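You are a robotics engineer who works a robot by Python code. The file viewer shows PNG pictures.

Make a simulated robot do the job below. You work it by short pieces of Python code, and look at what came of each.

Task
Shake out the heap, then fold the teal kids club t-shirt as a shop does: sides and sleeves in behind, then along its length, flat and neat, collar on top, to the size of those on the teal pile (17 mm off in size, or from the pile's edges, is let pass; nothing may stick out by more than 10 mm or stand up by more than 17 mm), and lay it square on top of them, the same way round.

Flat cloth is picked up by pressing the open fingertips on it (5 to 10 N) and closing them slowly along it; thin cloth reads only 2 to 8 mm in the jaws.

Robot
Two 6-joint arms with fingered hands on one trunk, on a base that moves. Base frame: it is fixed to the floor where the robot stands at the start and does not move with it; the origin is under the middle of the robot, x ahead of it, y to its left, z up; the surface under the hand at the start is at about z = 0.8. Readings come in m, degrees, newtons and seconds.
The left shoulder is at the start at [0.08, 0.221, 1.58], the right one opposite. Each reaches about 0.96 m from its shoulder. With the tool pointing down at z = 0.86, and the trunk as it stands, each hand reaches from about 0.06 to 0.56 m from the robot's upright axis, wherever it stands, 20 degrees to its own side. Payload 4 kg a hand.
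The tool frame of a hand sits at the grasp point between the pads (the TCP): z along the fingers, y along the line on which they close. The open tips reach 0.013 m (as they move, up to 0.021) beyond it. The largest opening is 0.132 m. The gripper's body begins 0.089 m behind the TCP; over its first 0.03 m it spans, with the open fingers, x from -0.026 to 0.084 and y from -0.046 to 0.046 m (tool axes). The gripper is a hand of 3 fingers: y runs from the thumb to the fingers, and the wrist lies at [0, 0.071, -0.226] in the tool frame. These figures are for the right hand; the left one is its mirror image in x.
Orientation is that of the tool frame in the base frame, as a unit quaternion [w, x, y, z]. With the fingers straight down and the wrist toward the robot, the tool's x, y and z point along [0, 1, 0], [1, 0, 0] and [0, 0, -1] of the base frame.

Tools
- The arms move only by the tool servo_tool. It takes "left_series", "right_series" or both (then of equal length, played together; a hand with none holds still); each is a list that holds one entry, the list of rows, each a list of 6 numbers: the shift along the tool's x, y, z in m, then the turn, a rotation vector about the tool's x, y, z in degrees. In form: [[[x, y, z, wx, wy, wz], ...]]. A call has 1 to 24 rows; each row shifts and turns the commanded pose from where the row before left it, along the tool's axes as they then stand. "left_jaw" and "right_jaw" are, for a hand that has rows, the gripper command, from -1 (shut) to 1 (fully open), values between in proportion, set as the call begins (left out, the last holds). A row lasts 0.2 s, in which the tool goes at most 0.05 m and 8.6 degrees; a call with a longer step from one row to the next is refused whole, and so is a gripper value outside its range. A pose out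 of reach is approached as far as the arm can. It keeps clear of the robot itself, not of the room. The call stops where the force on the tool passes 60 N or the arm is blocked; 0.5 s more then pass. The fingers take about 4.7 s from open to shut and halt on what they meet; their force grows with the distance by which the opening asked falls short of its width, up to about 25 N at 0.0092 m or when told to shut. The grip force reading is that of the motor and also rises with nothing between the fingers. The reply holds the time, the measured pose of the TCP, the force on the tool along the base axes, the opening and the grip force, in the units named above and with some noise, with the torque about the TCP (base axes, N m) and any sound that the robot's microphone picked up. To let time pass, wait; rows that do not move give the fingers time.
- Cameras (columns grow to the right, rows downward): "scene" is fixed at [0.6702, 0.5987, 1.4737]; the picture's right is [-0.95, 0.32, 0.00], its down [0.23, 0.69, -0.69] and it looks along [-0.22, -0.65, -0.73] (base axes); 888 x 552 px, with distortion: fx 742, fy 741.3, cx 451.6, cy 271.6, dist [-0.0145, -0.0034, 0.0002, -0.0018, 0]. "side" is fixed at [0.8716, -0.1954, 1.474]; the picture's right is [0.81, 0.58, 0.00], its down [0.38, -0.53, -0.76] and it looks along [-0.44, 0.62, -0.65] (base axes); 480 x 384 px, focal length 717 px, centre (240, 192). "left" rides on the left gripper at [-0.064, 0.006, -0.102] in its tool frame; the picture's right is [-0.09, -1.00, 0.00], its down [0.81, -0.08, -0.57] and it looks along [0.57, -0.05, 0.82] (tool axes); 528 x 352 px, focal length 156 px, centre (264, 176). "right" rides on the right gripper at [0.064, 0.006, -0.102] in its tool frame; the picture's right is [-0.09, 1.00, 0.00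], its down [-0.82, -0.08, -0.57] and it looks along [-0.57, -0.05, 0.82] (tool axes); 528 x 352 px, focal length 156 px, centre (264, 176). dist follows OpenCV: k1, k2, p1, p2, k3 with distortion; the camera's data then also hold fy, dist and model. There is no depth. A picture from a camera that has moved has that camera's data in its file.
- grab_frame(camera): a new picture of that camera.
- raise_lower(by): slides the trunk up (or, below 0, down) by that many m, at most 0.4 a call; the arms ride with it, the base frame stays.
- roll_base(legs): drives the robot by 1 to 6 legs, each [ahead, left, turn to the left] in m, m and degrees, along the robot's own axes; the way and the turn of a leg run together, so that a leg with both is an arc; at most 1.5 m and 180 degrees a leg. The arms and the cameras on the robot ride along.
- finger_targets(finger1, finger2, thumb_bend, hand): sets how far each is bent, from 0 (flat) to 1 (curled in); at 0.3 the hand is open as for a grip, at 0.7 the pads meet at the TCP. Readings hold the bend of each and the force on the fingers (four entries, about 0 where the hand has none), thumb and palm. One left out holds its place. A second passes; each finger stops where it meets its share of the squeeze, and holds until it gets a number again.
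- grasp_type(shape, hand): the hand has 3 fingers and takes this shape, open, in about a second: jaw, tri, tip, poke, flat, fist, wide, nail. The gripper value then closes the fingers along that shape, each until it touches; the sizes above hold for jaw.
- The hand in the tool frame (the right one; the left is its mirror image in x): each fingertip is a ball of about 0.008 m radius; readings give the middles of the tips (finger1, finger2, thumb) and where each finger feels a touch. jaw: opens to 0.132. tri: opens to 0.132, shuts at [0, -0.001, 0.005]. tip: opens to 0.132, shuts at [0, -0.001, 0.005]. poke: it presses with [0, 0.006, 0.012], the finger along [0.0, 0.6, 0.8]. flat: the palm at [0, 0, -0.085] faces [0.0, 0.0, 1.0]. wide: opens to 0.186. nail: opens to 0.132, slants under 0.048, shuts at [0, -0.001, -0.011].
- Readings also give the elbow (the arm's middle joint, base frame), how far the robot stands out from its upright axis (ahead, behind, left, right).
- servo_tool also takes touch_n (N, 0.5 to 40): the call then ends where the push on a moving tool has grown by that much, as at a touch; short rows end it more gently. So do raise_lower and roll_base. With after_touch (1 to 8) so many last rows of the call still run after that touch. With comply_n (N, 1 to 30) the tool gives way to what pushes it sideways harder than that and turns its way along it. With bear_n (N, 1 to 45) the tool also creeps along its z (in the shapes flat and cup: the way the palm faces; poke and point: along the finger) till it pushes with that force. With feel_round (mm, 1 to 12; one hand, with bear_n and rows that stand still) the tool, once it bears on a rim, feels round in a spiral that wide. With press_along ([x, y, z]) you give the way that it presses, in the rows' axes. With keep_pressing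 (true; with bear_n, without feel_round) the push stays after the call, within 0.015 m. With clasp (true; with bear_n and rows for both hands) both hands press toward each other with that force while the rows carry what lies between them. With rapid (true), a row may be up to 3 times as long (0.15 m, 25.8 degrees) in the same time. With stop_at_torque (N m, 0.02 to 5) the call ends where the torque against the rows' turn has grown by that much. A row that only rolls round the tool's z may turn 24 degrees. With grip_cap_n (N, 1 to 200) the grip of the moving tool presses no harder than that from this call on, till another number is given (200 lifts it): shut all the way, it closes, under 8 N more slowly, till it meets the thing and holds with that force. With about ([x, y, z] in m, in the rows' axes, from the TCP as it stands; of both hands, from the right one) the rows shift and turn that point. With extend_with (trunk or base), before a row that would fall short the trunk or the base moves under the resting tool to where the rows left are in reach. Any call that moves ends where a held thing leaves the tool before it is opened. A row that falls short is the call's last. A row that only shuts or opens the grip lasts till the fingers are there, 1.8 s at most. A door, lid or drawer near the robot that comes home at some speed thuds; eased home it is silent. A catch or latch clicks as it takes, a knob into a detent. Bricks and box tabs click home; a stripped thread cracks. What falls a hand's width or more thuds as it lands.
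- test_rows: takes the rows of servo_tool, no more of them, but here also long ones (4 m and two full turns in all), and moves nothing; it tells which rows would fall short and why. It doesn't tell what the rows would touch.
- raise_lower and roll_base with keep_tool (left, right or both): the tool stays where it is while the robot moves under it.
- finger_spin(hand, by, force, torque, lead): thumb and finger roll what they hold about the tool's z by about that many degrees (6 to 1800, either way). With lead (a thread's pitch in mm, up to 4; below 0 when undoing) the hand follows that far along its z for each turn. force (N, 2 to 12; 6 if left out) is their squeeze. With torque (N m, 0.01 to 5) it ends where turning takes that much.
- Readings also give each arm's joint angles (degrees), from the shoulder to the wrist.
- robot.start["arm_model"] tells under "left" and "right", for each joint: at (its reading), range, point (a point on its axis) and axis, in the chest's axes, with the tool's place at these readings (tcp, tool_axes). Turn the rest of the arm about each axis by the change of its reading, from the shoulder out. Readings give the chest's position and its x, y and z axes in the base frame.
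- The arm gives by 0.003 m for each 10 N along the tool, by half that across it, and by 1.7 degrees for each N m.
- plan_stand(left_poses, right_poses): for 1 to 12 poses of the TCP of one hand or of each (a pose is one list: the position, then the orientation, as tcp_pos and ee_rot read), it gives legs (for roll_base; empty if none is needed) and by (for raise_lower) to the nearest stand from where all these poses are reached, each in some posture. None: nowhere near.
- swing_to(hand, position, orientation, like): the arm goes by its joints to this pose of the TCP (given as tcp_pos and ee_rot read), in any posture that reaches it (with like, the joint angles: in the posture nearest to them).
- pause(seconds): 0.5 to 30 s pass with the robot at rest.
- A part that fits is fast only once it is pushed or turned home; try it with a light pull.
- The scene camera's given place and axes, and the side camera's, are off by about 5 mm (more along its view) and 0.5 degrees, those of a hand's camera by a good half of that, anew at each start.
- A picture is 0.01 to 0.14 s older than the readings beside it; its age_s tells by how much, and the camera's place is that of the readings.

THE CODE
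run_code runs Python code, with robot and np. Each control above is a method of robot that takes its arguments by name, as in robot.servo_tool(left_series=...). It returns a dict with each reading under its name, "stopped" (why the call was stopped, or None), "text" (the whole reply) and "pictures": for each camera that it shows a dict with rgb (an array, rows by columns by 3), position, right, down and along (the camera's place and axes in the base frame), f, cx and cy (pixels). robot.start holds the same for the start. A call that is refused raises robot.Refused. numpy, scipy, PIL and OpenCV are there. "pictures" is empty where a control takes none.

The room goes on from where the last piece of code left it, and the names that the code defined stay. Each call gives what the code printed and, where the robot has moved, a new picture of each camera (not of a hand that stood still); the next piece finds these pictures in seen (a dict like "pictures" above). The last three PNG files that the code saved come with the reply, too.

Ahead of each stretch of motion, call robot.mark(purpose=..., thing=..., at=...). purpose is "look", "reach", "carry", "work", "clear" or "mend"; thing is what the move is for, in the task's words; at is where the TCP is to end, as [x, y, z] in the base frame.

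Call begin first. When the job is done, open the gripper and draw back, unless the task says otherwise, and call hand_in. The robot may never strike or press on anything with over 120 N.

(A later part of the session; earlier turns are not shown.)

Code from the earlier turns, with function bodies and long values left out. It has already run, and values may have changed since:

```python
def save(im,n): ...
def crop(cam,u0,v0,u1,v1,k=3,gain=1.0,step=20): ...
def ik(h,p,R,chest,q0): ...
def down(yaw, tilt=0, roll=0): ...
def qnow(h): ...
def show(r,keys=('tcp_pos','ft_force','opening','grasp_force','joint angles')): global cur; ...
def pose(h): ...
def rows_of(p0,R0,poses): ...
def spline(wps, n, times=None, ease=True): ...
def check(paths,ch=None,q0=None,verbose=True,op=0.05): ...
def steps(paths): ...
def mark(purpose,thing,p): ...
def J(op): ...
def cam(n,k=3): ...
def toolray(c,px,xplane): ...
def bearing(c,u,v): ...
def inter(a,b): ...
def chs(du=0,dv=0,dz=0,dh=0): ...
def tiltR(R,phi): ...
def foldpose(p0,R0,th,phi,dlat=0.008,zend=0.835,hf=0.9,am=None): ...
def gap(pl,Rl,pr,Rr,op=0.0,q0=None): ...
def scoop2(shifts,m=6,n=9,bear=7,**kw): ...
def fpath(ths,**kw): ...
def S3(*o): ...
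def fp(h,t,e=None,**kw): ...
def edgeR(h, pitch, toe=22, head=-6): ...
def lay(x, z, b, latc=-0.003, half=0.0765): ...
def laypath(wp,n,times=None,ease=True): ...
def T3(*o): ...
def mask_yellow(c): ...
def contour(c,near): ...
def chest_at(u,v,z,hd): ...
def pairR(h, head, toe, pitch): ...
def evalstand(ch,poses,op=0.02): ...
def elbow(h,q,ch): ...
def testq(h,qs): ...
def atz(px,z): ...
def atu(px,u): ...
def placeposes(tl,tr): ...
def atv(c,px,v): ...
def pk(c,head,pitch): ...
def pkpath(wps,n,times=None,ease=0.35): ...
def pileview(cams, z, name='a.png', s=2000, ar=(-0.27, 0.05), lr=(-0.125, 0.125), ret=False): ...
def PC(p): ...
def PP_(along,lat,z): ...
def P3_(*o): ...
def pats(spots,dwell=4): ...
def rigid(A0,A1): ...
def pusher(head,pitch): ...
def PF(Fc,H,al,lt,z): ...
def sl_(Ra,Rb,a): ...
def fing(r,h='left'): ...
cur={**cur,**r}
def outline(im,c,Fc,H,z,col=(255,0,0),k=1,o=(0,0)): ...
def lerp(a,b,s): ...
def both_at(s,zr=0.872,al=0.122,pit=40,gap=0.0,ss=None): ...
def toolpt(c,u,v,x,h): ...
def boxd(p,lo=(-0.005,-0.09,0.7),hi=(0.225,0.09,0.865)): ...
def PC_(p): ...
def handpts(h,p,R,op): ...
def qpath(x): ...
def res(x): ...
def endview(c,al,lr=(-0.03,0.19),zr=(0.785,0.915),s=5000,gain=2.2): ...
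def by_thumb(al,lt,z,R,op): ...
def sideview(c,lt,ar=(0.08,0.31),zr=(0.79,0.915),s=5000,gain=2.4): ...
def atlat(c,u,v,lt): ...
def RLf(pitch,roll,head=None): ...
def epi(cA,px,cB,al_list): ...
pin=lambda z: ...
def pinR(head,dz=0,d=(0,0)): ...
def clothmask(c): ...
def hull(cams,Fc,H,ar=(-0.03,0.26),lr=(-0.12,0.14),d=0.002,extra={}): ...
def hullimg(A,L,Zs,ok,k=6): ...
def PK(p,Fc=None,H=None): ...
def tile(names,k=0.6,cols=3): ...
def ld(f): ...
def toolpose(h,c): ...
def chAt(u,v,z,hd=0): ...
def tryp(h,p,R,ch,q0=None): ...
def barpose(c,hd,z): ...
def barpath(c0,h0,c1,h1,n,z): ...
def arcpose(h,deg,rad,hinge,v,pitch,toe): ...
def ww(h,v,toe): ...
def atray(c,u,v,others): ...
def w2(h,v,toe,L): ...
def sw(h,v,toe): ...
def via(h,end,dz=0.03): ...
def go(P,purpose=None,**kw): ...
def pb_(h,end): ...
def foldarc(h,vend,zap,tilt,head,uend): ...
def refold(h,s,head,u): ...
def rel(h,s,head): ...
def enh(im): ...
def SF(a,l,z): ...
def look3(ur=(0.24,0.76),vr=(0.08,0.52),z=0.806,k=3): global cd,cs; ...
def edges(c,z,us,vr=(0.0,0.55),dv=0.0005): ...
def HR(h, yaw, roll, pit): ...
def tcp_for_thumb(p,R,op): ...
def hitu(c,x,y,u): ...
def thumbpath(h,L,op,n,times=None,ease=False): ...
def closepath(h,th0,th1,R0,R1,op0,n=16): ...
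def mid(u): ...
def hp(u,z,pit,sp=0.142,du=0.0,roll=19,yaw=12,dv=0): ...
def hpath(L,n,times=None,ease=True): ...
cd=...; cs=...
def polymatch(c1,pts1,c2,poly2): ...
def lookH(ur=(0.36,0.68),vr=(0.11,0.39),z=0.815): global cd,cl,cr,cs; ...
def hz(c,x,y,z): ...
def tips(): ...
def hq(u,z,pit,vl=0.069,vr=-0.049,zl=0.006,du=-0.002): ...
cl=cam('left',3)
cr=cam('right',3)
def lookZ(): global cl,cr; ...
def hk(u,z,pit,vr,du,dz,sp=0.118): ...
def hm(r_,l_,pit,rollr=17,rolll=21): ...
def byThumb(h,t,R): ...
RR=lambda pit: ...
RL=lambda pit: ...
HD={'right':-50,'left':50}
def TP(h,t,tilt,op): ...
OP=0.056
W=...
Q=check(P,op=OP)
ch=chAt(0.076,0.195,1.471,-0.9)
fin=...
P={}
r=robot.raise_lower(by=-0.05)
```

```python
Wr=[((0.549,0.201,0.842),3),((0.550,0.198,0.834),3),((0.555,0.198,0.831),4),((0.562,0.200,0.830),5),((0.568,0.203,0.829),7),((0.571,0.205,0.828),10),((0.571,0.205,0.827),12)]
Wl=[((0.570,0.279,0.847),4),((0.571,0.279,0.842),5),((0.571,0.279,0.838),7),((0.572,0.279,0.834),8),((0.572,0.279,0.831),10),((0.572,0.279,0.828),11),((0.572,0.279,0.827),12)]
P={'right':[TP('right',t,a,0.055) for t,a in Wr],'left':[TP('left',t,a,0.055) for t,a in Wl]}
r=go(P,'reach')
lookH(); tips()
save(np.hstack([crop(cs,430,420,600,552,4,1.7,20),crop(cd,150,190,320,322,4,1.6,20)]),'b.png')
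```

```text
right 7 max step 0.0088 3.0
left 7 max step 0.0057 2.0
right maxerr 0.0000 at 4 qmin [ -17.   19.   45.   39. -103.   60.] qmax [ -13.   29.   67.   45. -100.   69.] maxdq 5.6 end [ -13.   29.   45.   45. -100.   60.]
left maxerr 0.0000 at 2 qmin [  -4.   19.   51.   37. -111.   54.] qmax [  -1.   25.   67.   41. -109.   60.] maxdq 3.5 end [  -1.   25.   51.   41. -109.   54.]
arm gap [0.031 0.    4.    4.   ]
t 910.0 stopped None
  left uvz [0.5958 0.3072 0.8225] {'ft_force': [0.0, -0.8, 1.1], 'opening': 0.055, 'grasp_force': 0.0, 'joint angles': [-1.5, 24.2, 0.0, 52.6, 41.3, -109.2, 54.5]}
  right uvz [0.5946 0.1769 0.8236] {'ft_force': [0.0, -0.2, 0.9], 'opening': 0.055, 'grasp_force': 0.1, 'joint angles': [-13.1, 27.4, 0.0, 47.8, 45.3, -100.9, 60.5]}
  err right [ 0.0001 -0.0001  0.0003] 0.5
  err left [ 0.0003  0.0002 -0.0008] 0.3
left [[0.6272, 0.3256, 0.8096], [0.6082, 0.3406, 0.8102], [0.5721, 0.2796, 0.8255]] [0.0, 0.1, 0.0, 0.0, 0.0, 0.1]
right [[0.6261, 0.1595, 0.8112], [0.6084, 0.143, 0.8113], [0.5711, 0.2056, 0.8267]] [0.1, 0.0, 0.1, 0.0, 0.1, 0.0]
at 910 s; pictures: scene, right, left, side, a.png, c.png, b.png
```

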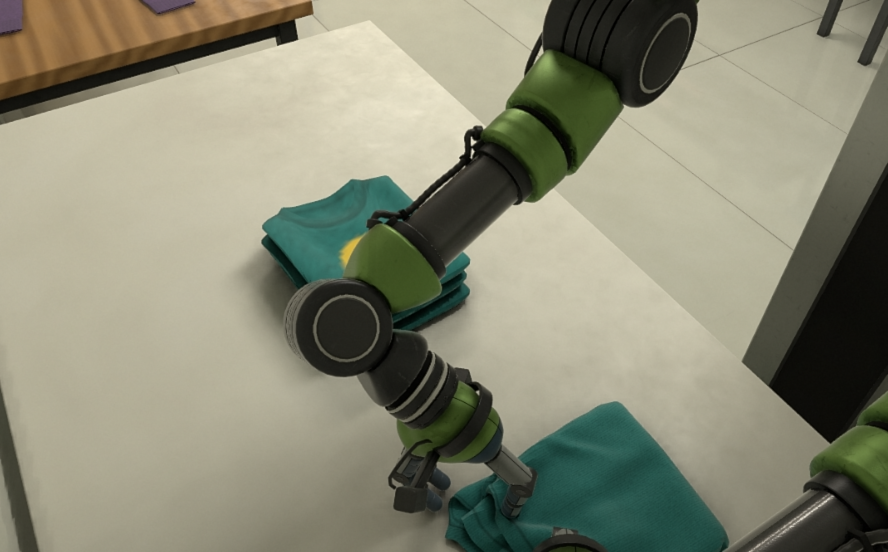

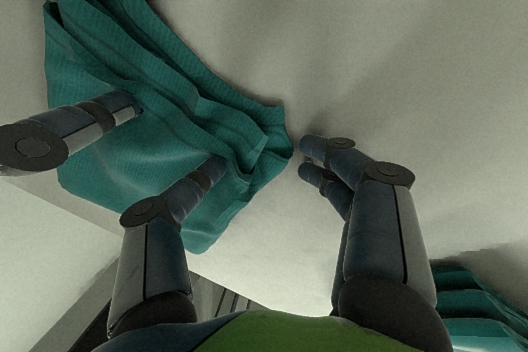

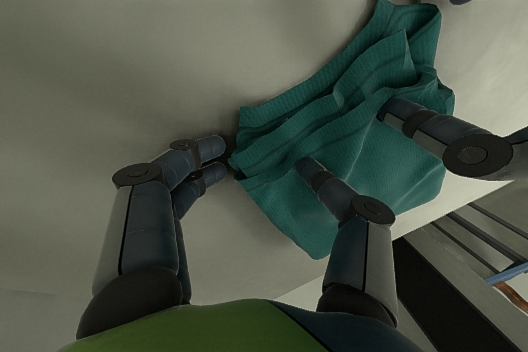

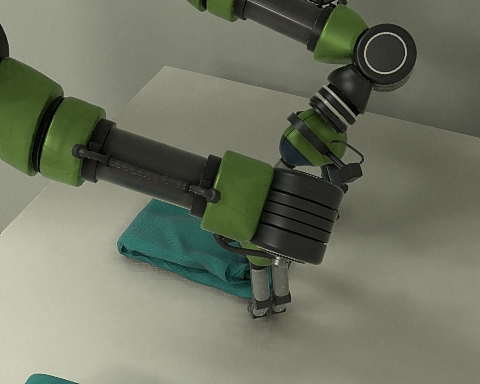

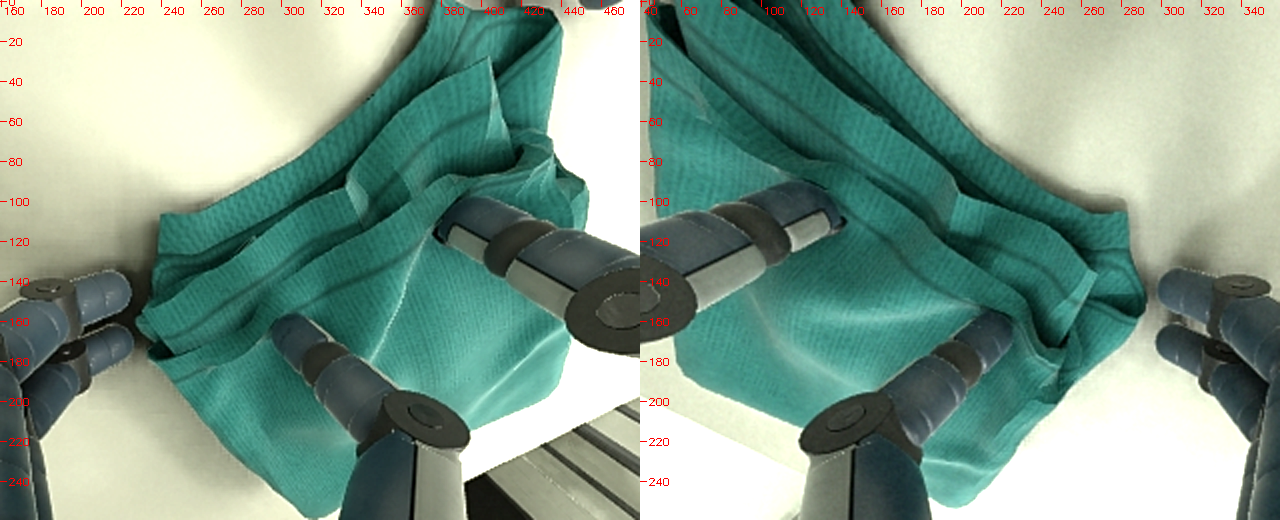

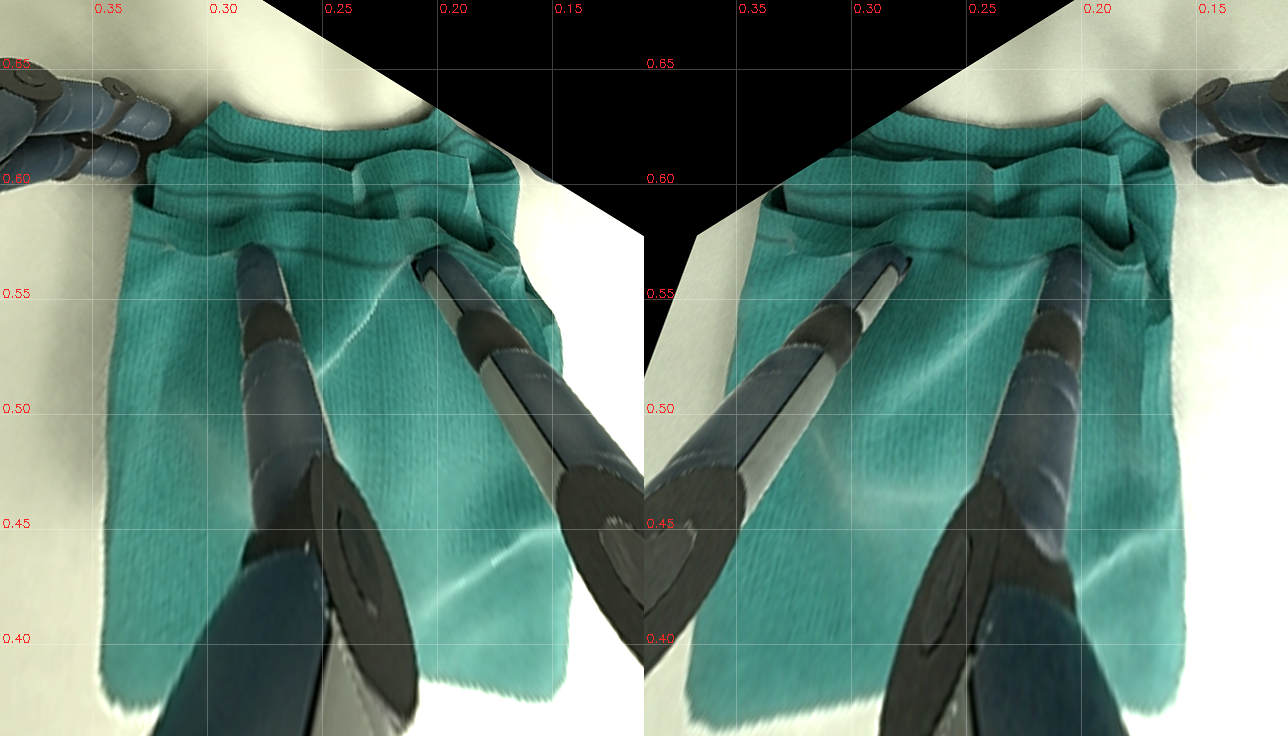

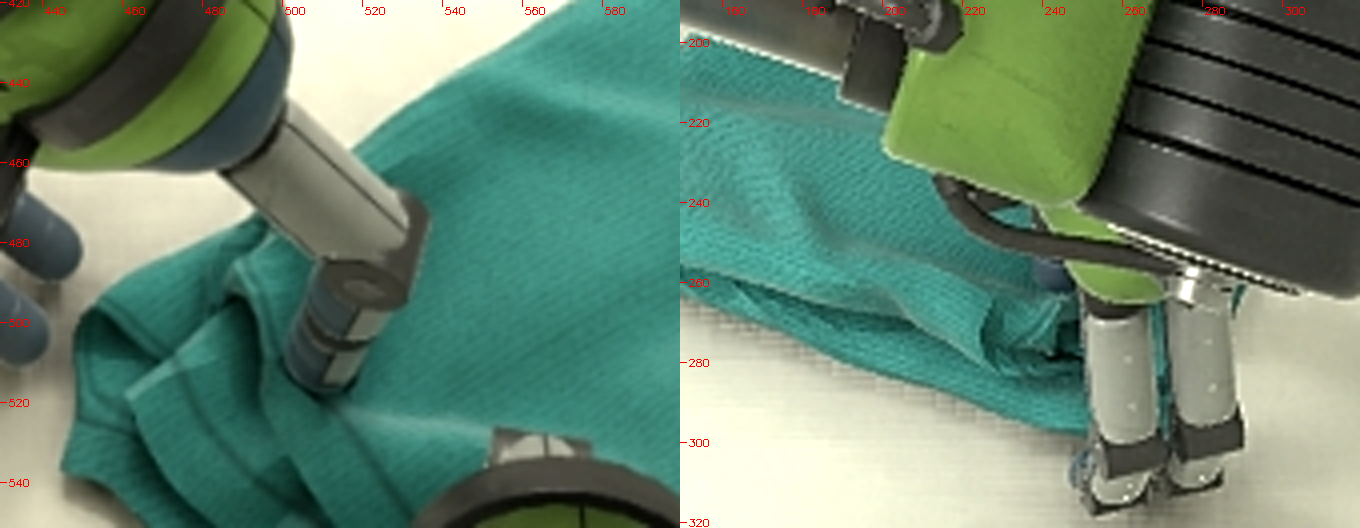

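```python
ST={'right':dict(t=np.array([0.571,0.205,0.8267]),zf=0.8112),'left':dict(t=np.array([0.572,0.279,0.8255]),zf=0.81)}
F0={h:np.array(cur[h+'_ft_force']) for h in ST}
def sp_pose(h,op):
    s=ST[h]; th=np.degrees(np.arcsin(np.clip((s['t'][2]-s['zf']-0.001)/(op+0.018),-0.4,0.4)))
    s['tilt']=th
    return TP(h,s['t'],th,op)
def rep(r):
    for h in ST:
        p,R=pose(h); tp=[np.round(p+R@np.array(t),4) for t in r[h+'_fingertips']]
        Fm=np.array(r.get(h+'_mean force') if r.get(h+'_mean force') is not None else r[h+'_ft_force'],float).ravel()[:3]
        print(h,'op %.4f'%r[h+'_opening'],'grip',r[h+'_grasp_force'],'tilt %.1f'%ST[h]['tilt'],'dF',np.round(Fm-F0[h],1),'ff',r[h+'_finger forces'][:2],r[h+'_finger forces'][4],'z',[t[2] for t in tp],'thumb',tp[2][:2])
def stepto(op,n=3,jaw=None,still=2):
    P={h:spline([pose(h),sp_pose(h,op)],n,None,False)+[sp_pose(h,op)]*still for h in ST}
    kw={} if jaw is None else {h+'_jaw':jaw for h in ST}
    R_={h+'_series':[rows_of(*pose(h),P[h])] for h in P}
    global cur
    r=robot.servo_tool(**R_,**kw); cur={**cur,**r}; rep(r); return r
mark('reach','teal kids club t-shirt',pose('right')[0])
for h in ST: ST[h]['t'][2]=0.8215; ST[h]['zf']=0.8072
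r=stepto(0.055)
print(r['right_mean force'])
```

```text
right op 0.0547 grip 0.1 tilt 10.5 dF [-0.5 -0.6  5.1] ff [2.9, 2.5] 0.0 z [np.float64(0.8092), np.float64(0.8097), np.float64(0.8229)] thumb [0.5719 0.2059]
left op 0.0552 grip 0.0 tilt 10.5 dF [-0.3  0.1  2.3] ff [1.2, 1.2] 0.1 z [np.float64(0.8083), np.float64(0.808), np.float64(0.8222)] thumb [0.5723 0.2791]
[-0.52, -0.85, 6.01]
at 911 s; pictures: scene, side
```

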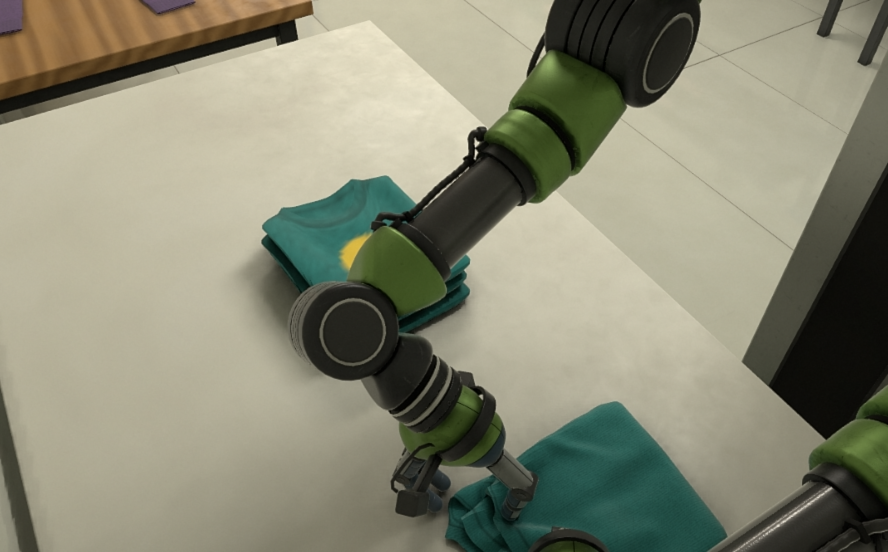

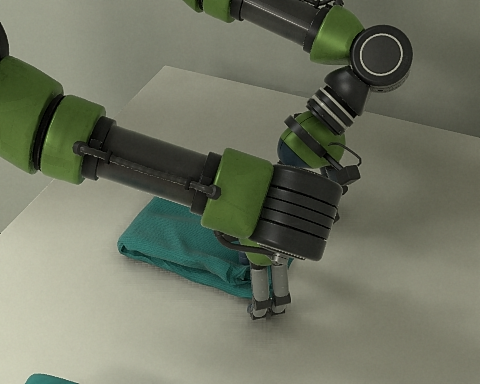

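```python
ST['right']['zf']=0.8090; ST['left']['zf']=0.8075
ST['right']['t'][2]=0.8195; ST['left']['t'][2]=0.8185
r=stepto(0.055,n=2)
```

```text
right op 0.0563 grip 0.0 tilt 7.5 dF [-1.   0.8  6.2] ff [2.8, 3.4] 0.0 z [np.float64(0.8097), np.float64(0.8094), np.float64(0.8198)] thumb [0.57   0.2049]
left op 0.0554 grip 0.0 tilt 7.9 dF [-1.  -0.1  4.6] ff [2.7, 2.5] 0.0 z [np.float64(0.8083), np.float64(0.8077), np.float64(0.8184)] thumb [0.5718 0.2793]
at 913 s; pictures: scene, right, side
```

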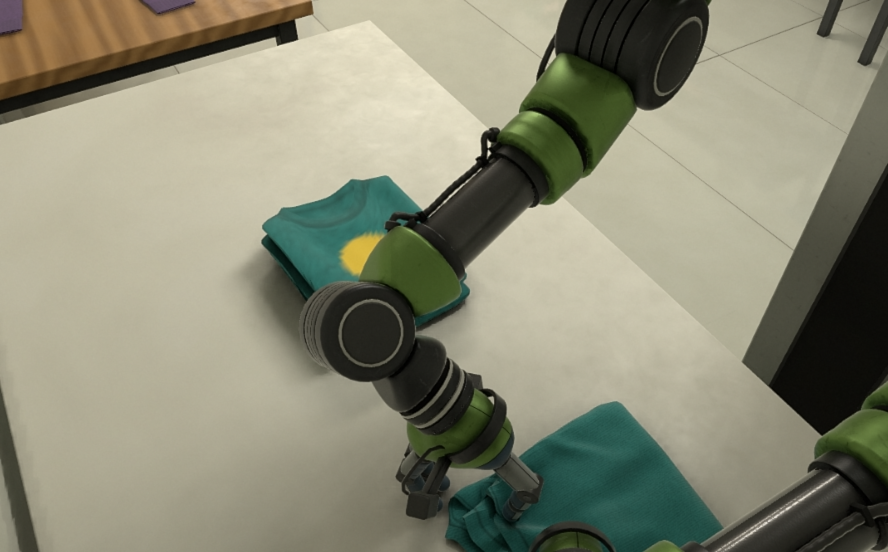

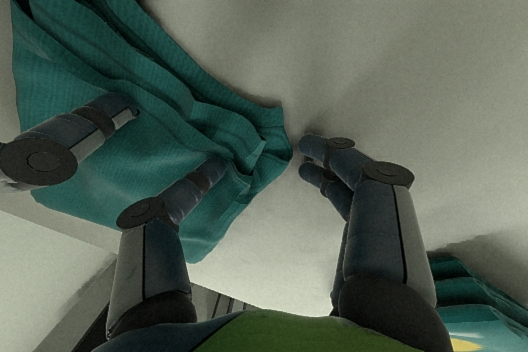

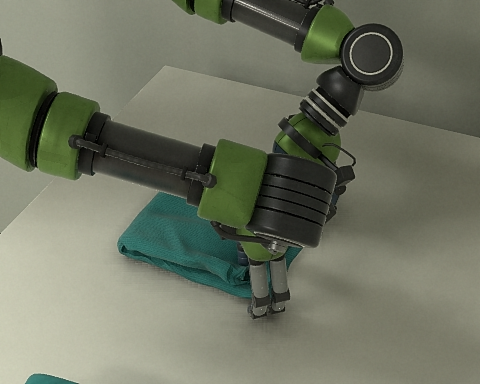

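```python
ST['right']['zf']=0.8098; ST['left']['zf']=0.8082
ST['right']['t'][2]=0.8172; ST['left']['t'][2]=0.8158
r=stepto(0.055,n=2)
print(r['right_fingertips'],r['left_fingertips'],r['right_moment'],r['left_moment'])
```

```text
right op 0.0576 grip 0.1 tilt 5.0 dF [-0.9  1.5  5.6] ff [1.2, 1.8] 0.0 z [np.float64(0.8095), np.float64(0.8098), np.float64(0.8174)] thumb [0.571  0.2047]
left op 0.0562 grip 0.1 tilt 5.2 dF [-1.1 -0.9  6.9] ff [3.3, 2.5] 0.0 z [np.float64(0.8081), np.float64(0.8082), np.float64(0.8159)] thumb [0.5715 0.2793]
[[0.0119, 0.0379, 0.0052], [-0.012, 0.0367, 0.0048], [-0.0007, -0.0363, 0.0039]] [[-0.0116, 0.0373, 0.0058], [0.0117, 0.036, 0.0059], [0.0005, -0.0362, 0.0047]] [-0.12, 0.05, 0.03] [0.31, -0.15, 0.1]
at 914 s; pictures: scene, side
```

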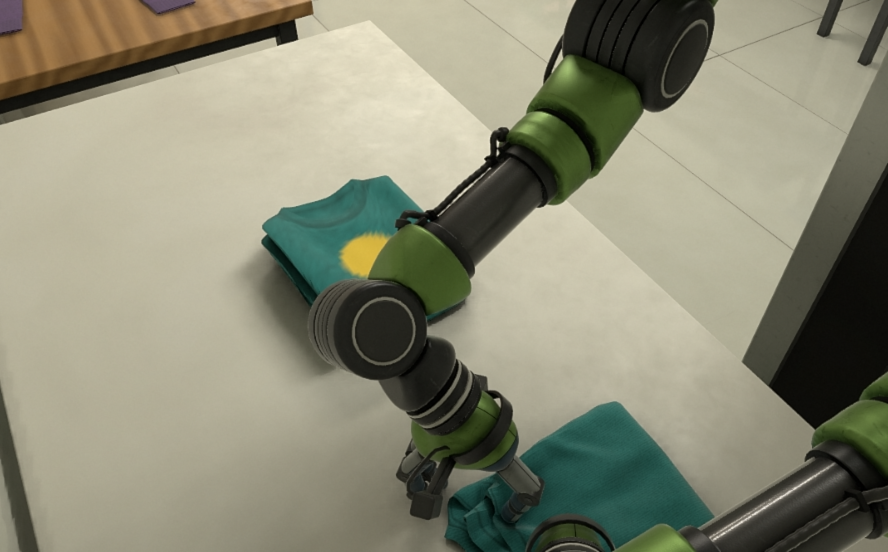

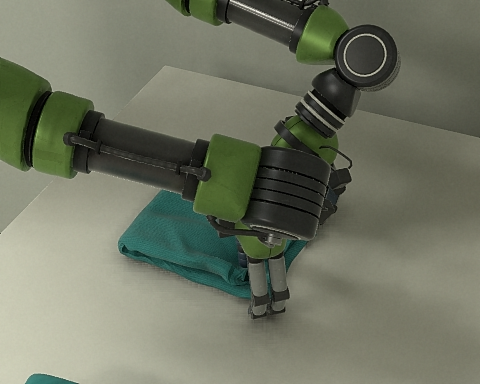

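```python
mark('work','teal kids club t-shirt',pose('right')[0])
ST['right']['zf']=0.8096; ST['left']['zf']=0.8086
ST['right']['t']=np.array([0.571,0.205,0.8176]); ST['left']['t']=np.array([0.5717,0.279,0.8157])
r=stepto(0.032,n=4,jaw=J(0.032),still=2)
def lookS():
    global cl,cr,cs,cd
    cl=cam('left',3); cr=cam('right',3); cs=cam('scene',3); cd=cam('side',3)
    save(np.hstack([crop(cl,190,60,350,240,4,2.0,20),crop(cr,180,60,340,240,4,1.8,20)]),'a.png')
    save(np.hstack([crop(cs,420,420,590,552,4,1.7,20),crop(cd,170,190,340,322,4,1.6,20)]),'b.png')
lookS()
```

```text
right op 0.0158 grip 1.8 tilt 8.0 dF [0.8 0.3 2.5] ff [0.0, 0.0] 0.0 z [np.float64(0.8107), np.float64(0.8104), np.float64(0.8169)] thumb [0.5798 0.1931]
left op 0.0170 grip 1.1 tilt 7.0 dF [0.7 0.8 4.3] ff [0.0, 0.1] 0.1 z [np.float64(0.8102), np.float64(0.8091), np.float64(0.8151)] thumb [0.58  0.289]
at 916 s; pictures: scene, right, left, side, a.png, b.png
```

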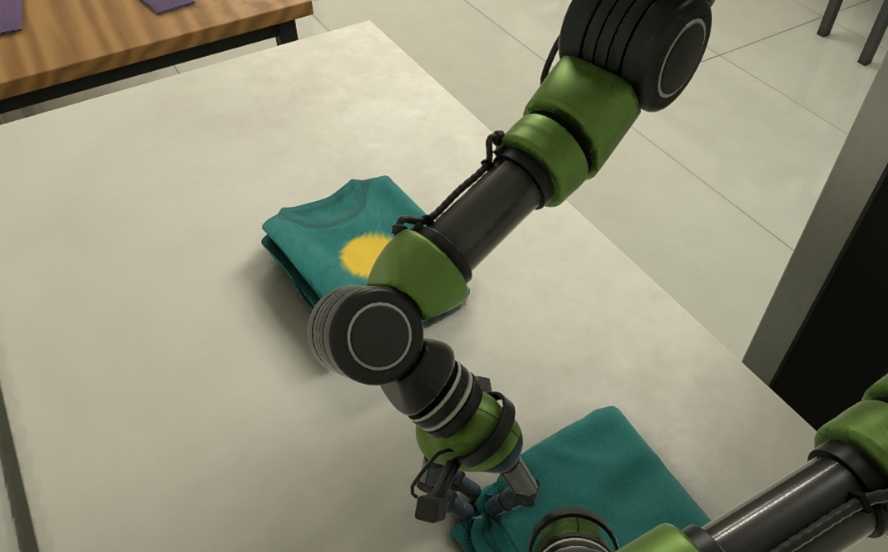

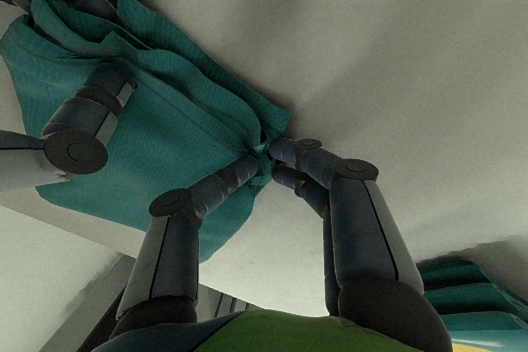

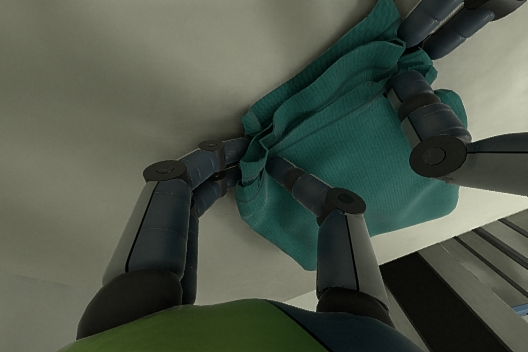

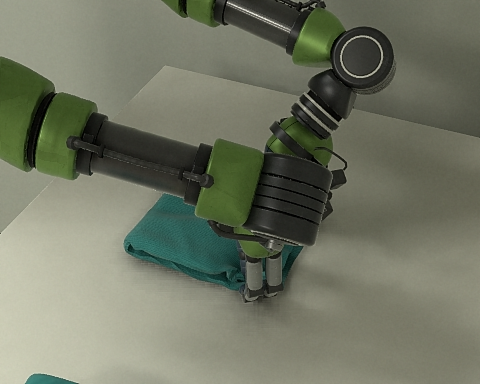

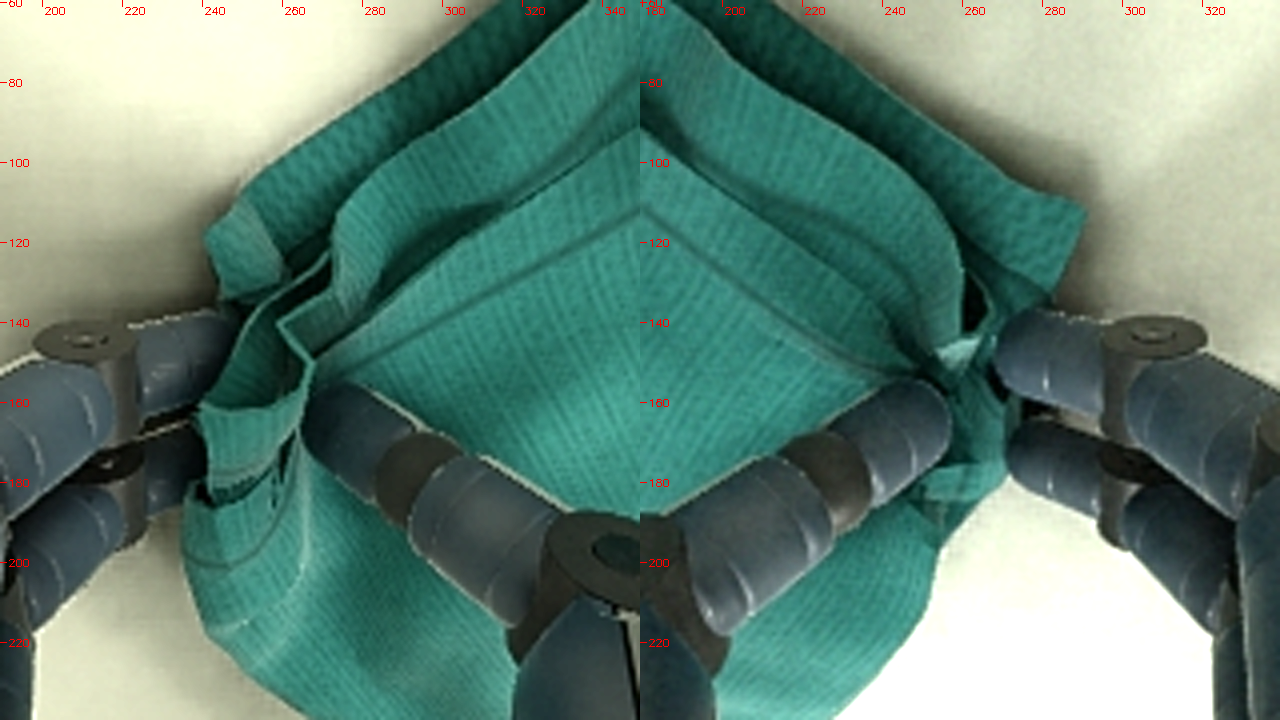

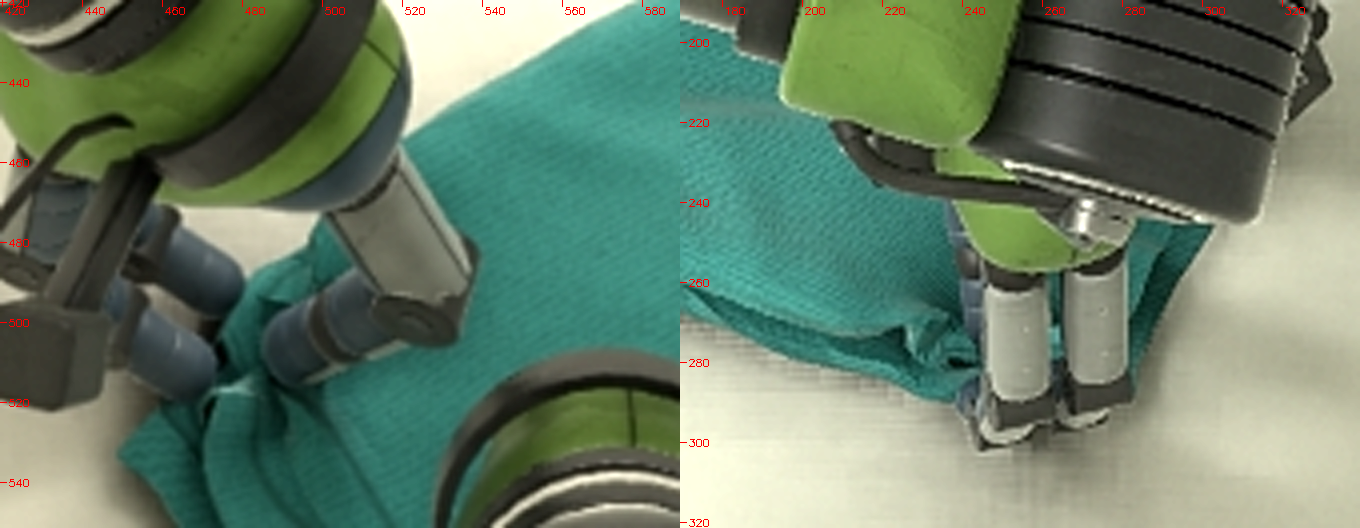

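```python
r=scoop2({'left':[0,0,0],'right':[0,0,0]},m=1,n=5,bear=6)
cur={**cur,**r}; tips(); lookS()
```

```text
t 917.8 stopped None
  left uvz [0.5875 0.2982 0.8157] {'ft_force': [-0.4, -2.1, 6.9], 'opening': 0.0138, 'grasp_force': 24.8, 'joint angles': [-4.1, 20.5, 0.0, 58.6, 38.8, -106.7, 56.6]}
  right uvz [0.5867 0.1848 0.8156] {'ft_force': [0.4, 0.6, 6.5], 'opening': 0.0096, 'grasp_force': 25.3, 'joint angles': [-15.5, 25.3, 0.0, 50.8, 43.1, -98.4, 62.7]}
left [[-0.0122, 0.0101, 0.0031], [0.0121, 0.0108, 0.0028], [0.0001, -0.0079, 0.0009]] [0.0, 0.0, 0.0, 0.0, 0.1, 0.1]
right [[0.0118, 0.0055, 0.001], [-0.0128, 0.0074, 0.0031], [-0.0006, -0.005, -0.0013]] [0.1, 0.0, 0.1, 0.1, 0.1, 0.0]
left [[0.603, 0.2977, 0.8114], [0.5849, 0.3139, 0.8115], [0.5823, 0.2922, 0.8158]] [0.0, 0.0, 0.0, 0.0, 0.1, 0.1]
right [[0.5991, 0.1884, 0.8138], [0.5814, 0.1713, 0.8115], [0.5832, 0.188, 0.8176]] [0.1, 0.0, 0.1, 0.1, 0.1, 0.0]
at 918 s; pictures: scene, right, side, a.png, b.png
```

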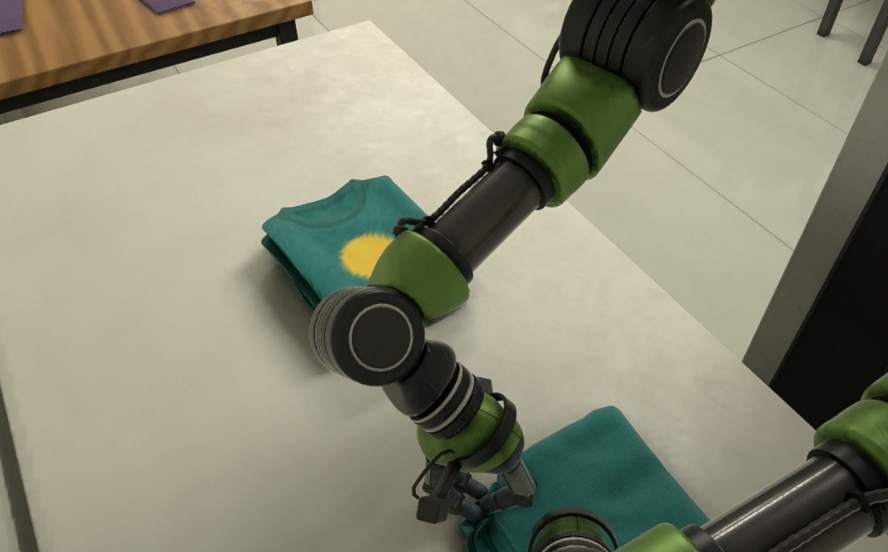

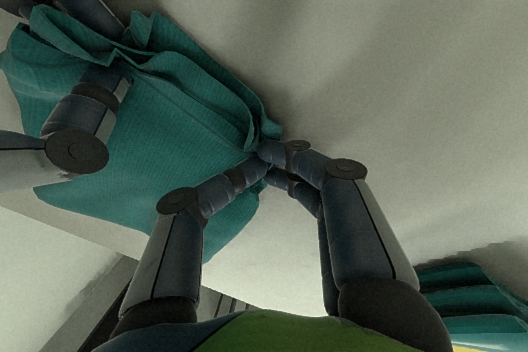

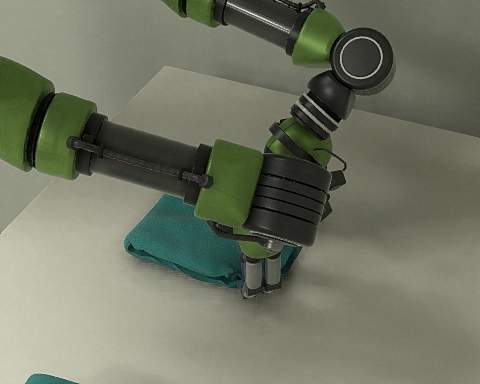

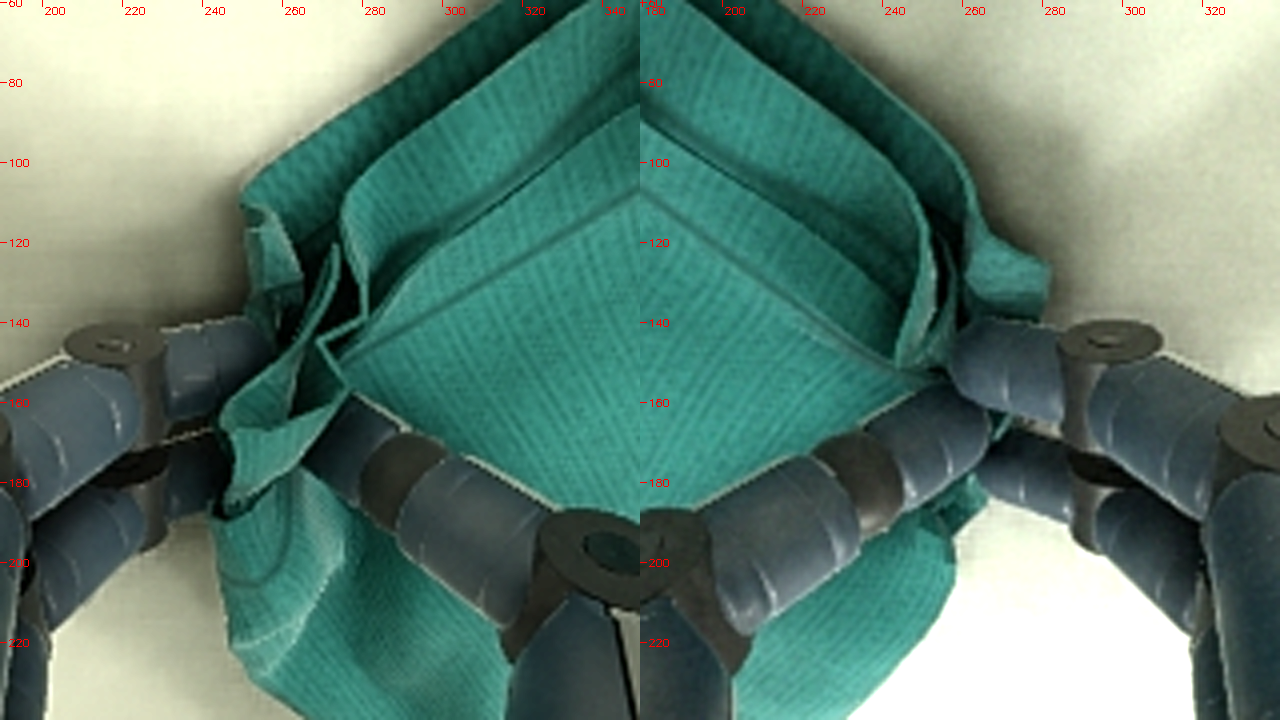

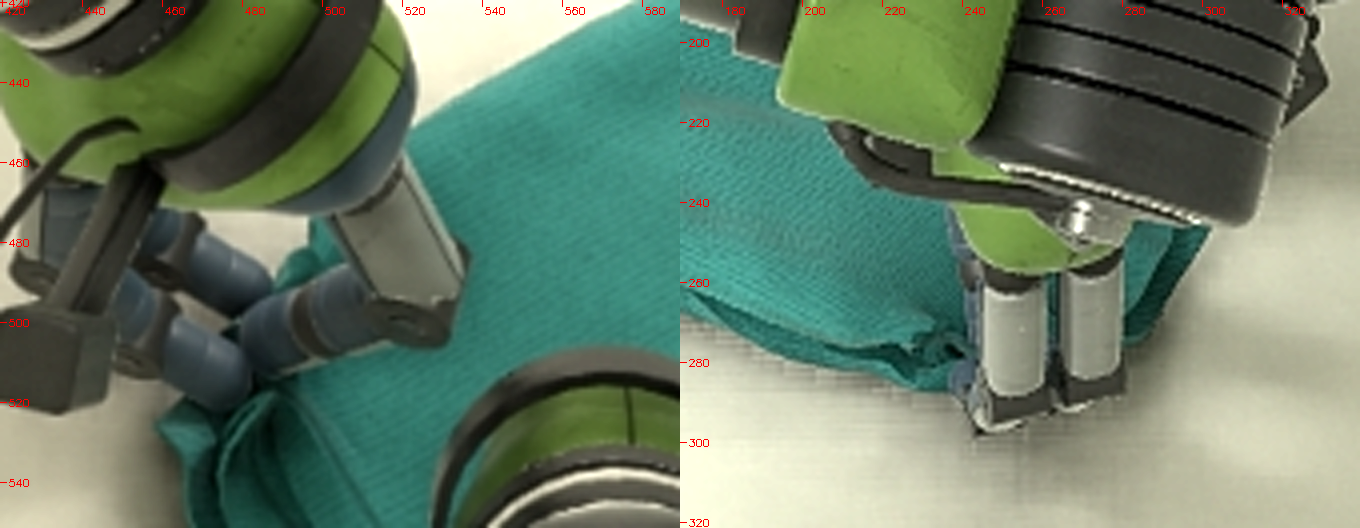

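```python
def HH(h,yaw,roll,pit): return HR(h,yaw,roll,pit)
AX=0.0
A={'left':(np.array([0.580,0.298,0.862]),HR('left',38,16,6)),'right':(np.array([0.580,0.187,0.862]),HR('right',38,16,6))}
P={h:spline([pose(h),(pose(h)[0]+[0,0,0.012],pose(h)[1]),A[h]],7,[0,1,3],True) for h in A}
r=go(P,'work')
lookS()
save(np.hstack([crop(cs,420,380,760,552,2,1.7,20),crop(cd,100,150,340,322,2,1.6,20)]),'c.png')
```

```text
left 7 max step 0.0092 5.75
right 7 max step 0.0092 5.78
left maxerr 0.0000 at 5 qmin [  -4.   13.   58.   39. -114.   42.] qmax [  -1.   21.   76.   41. -107.   57.] maxdq 4.8 end [  -1.   13.   76.   41. -114.   42.]
right maxerr 0.0000 at 3 qmin [ -15.   16.   50.   43. -105.   50.] qmax [-14.  26.  72.  45. -98.  63.] maxdq 6.1 end [ -14.   16.   72.   45. -105.   50.]
arm gap [0.018 1.    4.    4.   ]
t 920.0 stopped None
  left uvz [0.5798 0.2988 0.8599] {'ft_force': [0.0, -0.5, 0.3], 'opening': 0.0134, 'grasp_force': 25.6, 'joint angles': [-1.0, 11.9, 0.0, 77.5, 41.5, -114.4, 42.2]}
  right uvz [0.5801 0.1877 0.86  ] {'ft_force': [1.3, 0.4, 0.0], 'opening': 0.005, 'grasp_force': 25.4, 'joint angles': [-14.1, 15.2, 0.0, 73.1, 44.5, -105.7, 50.8]}
  err left [-0.0002  0.0008 -0.0021] 0.4
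  err right [ 0.0001  0.0007 -0.002 ] 0.6
at 920 s; pictures: scene, right, left, side, a.png, b.png, c.png
```

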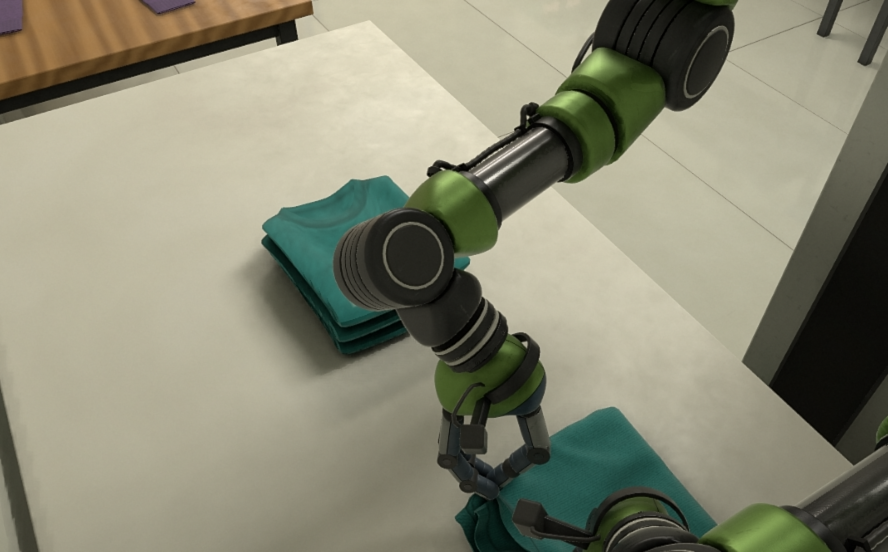

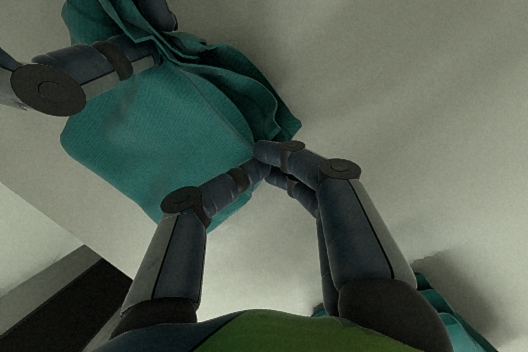

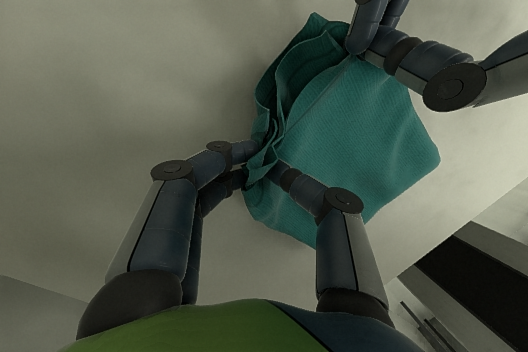

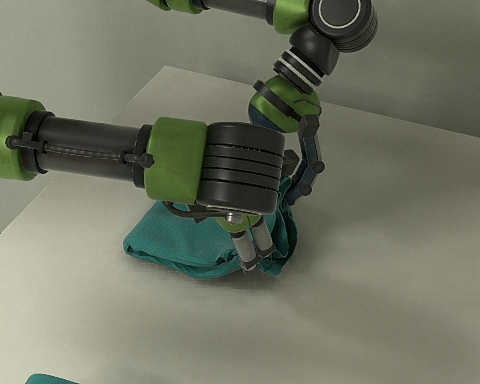

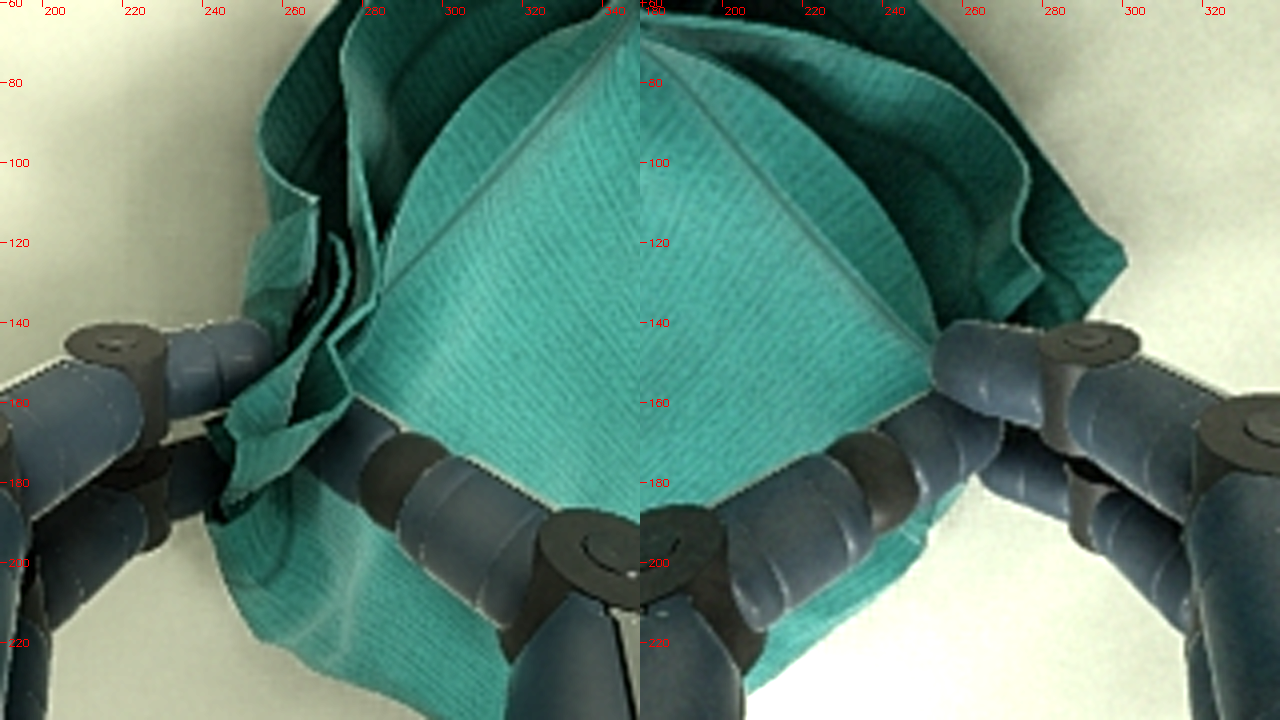

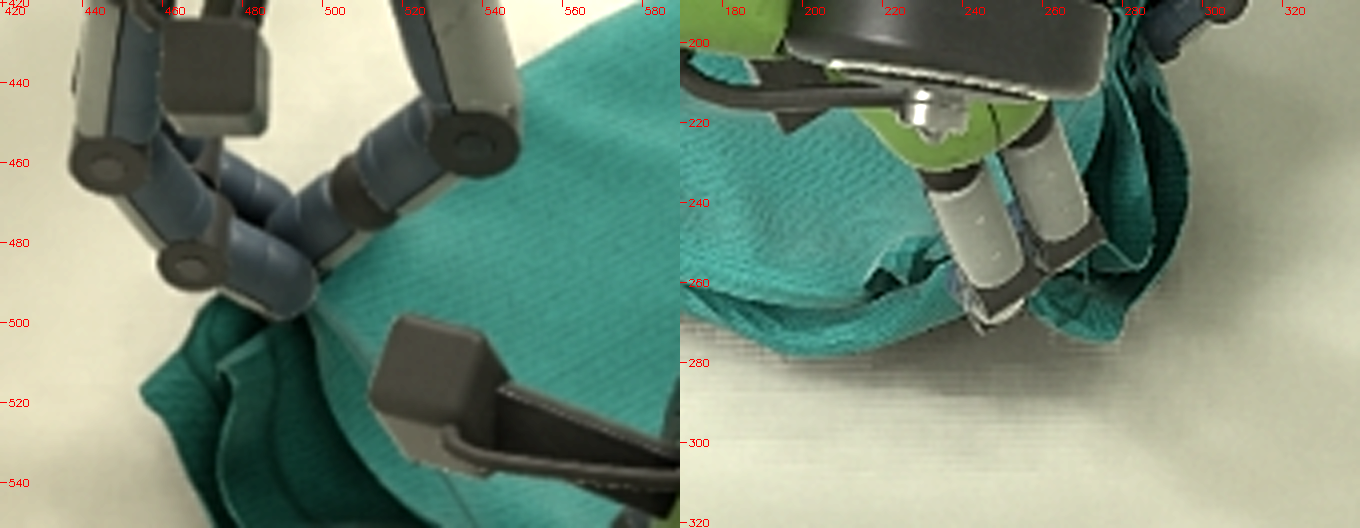

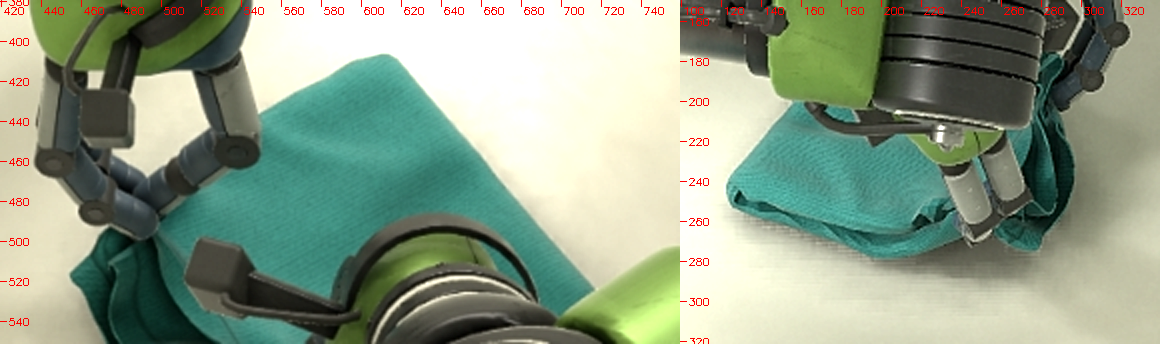

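```python
VC=0.243
def hf(u,z,pit,yaw,rl,rr,sp=0.106,vc=None):
    vc=VC if vc is None else vc
    return {'left':(np.array([u,vc+sp/2,z]),HR('left',yaw,rl,pit)),'right':(np.array([u,vc-sp/2,z]),HR('right',yaw,rr,pit))}
P=hpath([hf(0.553,0.912,23,28,22,22),hf(0.505,0.965,38,18,28,28),hf(0.445,1.005,48,10,33,30)],14)
r=go(P,'work')
def lookF():
    global cl,cr,cs,cd
    cl=cam('left',3); cr=cam('right',3); cs=cam('scene',3); cd=cam('side',3)
    save(np.hstack([crop(cl,170,20,370,260,3,2.0,20),crop(cr,160,20,360,260,3,1.8,20)]),'a.png')
    save(crop(cs,540,270,860,552,3,1.8,20),'b.png')
    save(crop(cd,40,40,300,310,3,1.7,20),'c.png')
lookF()
```

```text
left 14 max step 0.0195 5.92
right 14 max step 0.0193 5.86
left maxerr 0.0000 at 11 qmin [  -1.  -27.   79.   32. -115.  -12.] qmax [   5.   11.  133.   41. -106.   40.] maxdq 5.4 end [   5.  -27.  133.   32. -106.  -12.]
right maxerr 0.0000 at 7 qmin [ -26.  -23.   75.   25. -106.   16.] qmax [-14.  14. 132.  44. -93.  49.] maxdq 5.4 end [-26. -23. 132.  25. -93.  16.]
arm gap [0.032 1.    4.    4.   ]
t 923.8 stopped None
  left uvz [0.4447 0.2963 1.0047] {'ft_force': [1.0, -0.4, -0.5], 'opening': 0.0131, 'grasp_force': 25.4, 'joint angles': [4.8, -27.2, 0.0, 133.3, 31.9, -105.7, -11.9]}
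  right uvz [0.4442 0.1894 1.0044] {'ft_force': [2.5, 0.6, -0.2], 'opening': 0.0042, 'grasp_force': 25.4, 'joint angles': [-25.7, -24.3, 0.0, 132.0, 25.0, -92.2, 15.6]}
  err left [-0.0003  0.0003 -0.0003] 0.2
  err right [-0.0008 -0.0006 -0.0006] 0.5
at 925 s; pictures: scene, right, left, side, a.png, b.png, c.png
```

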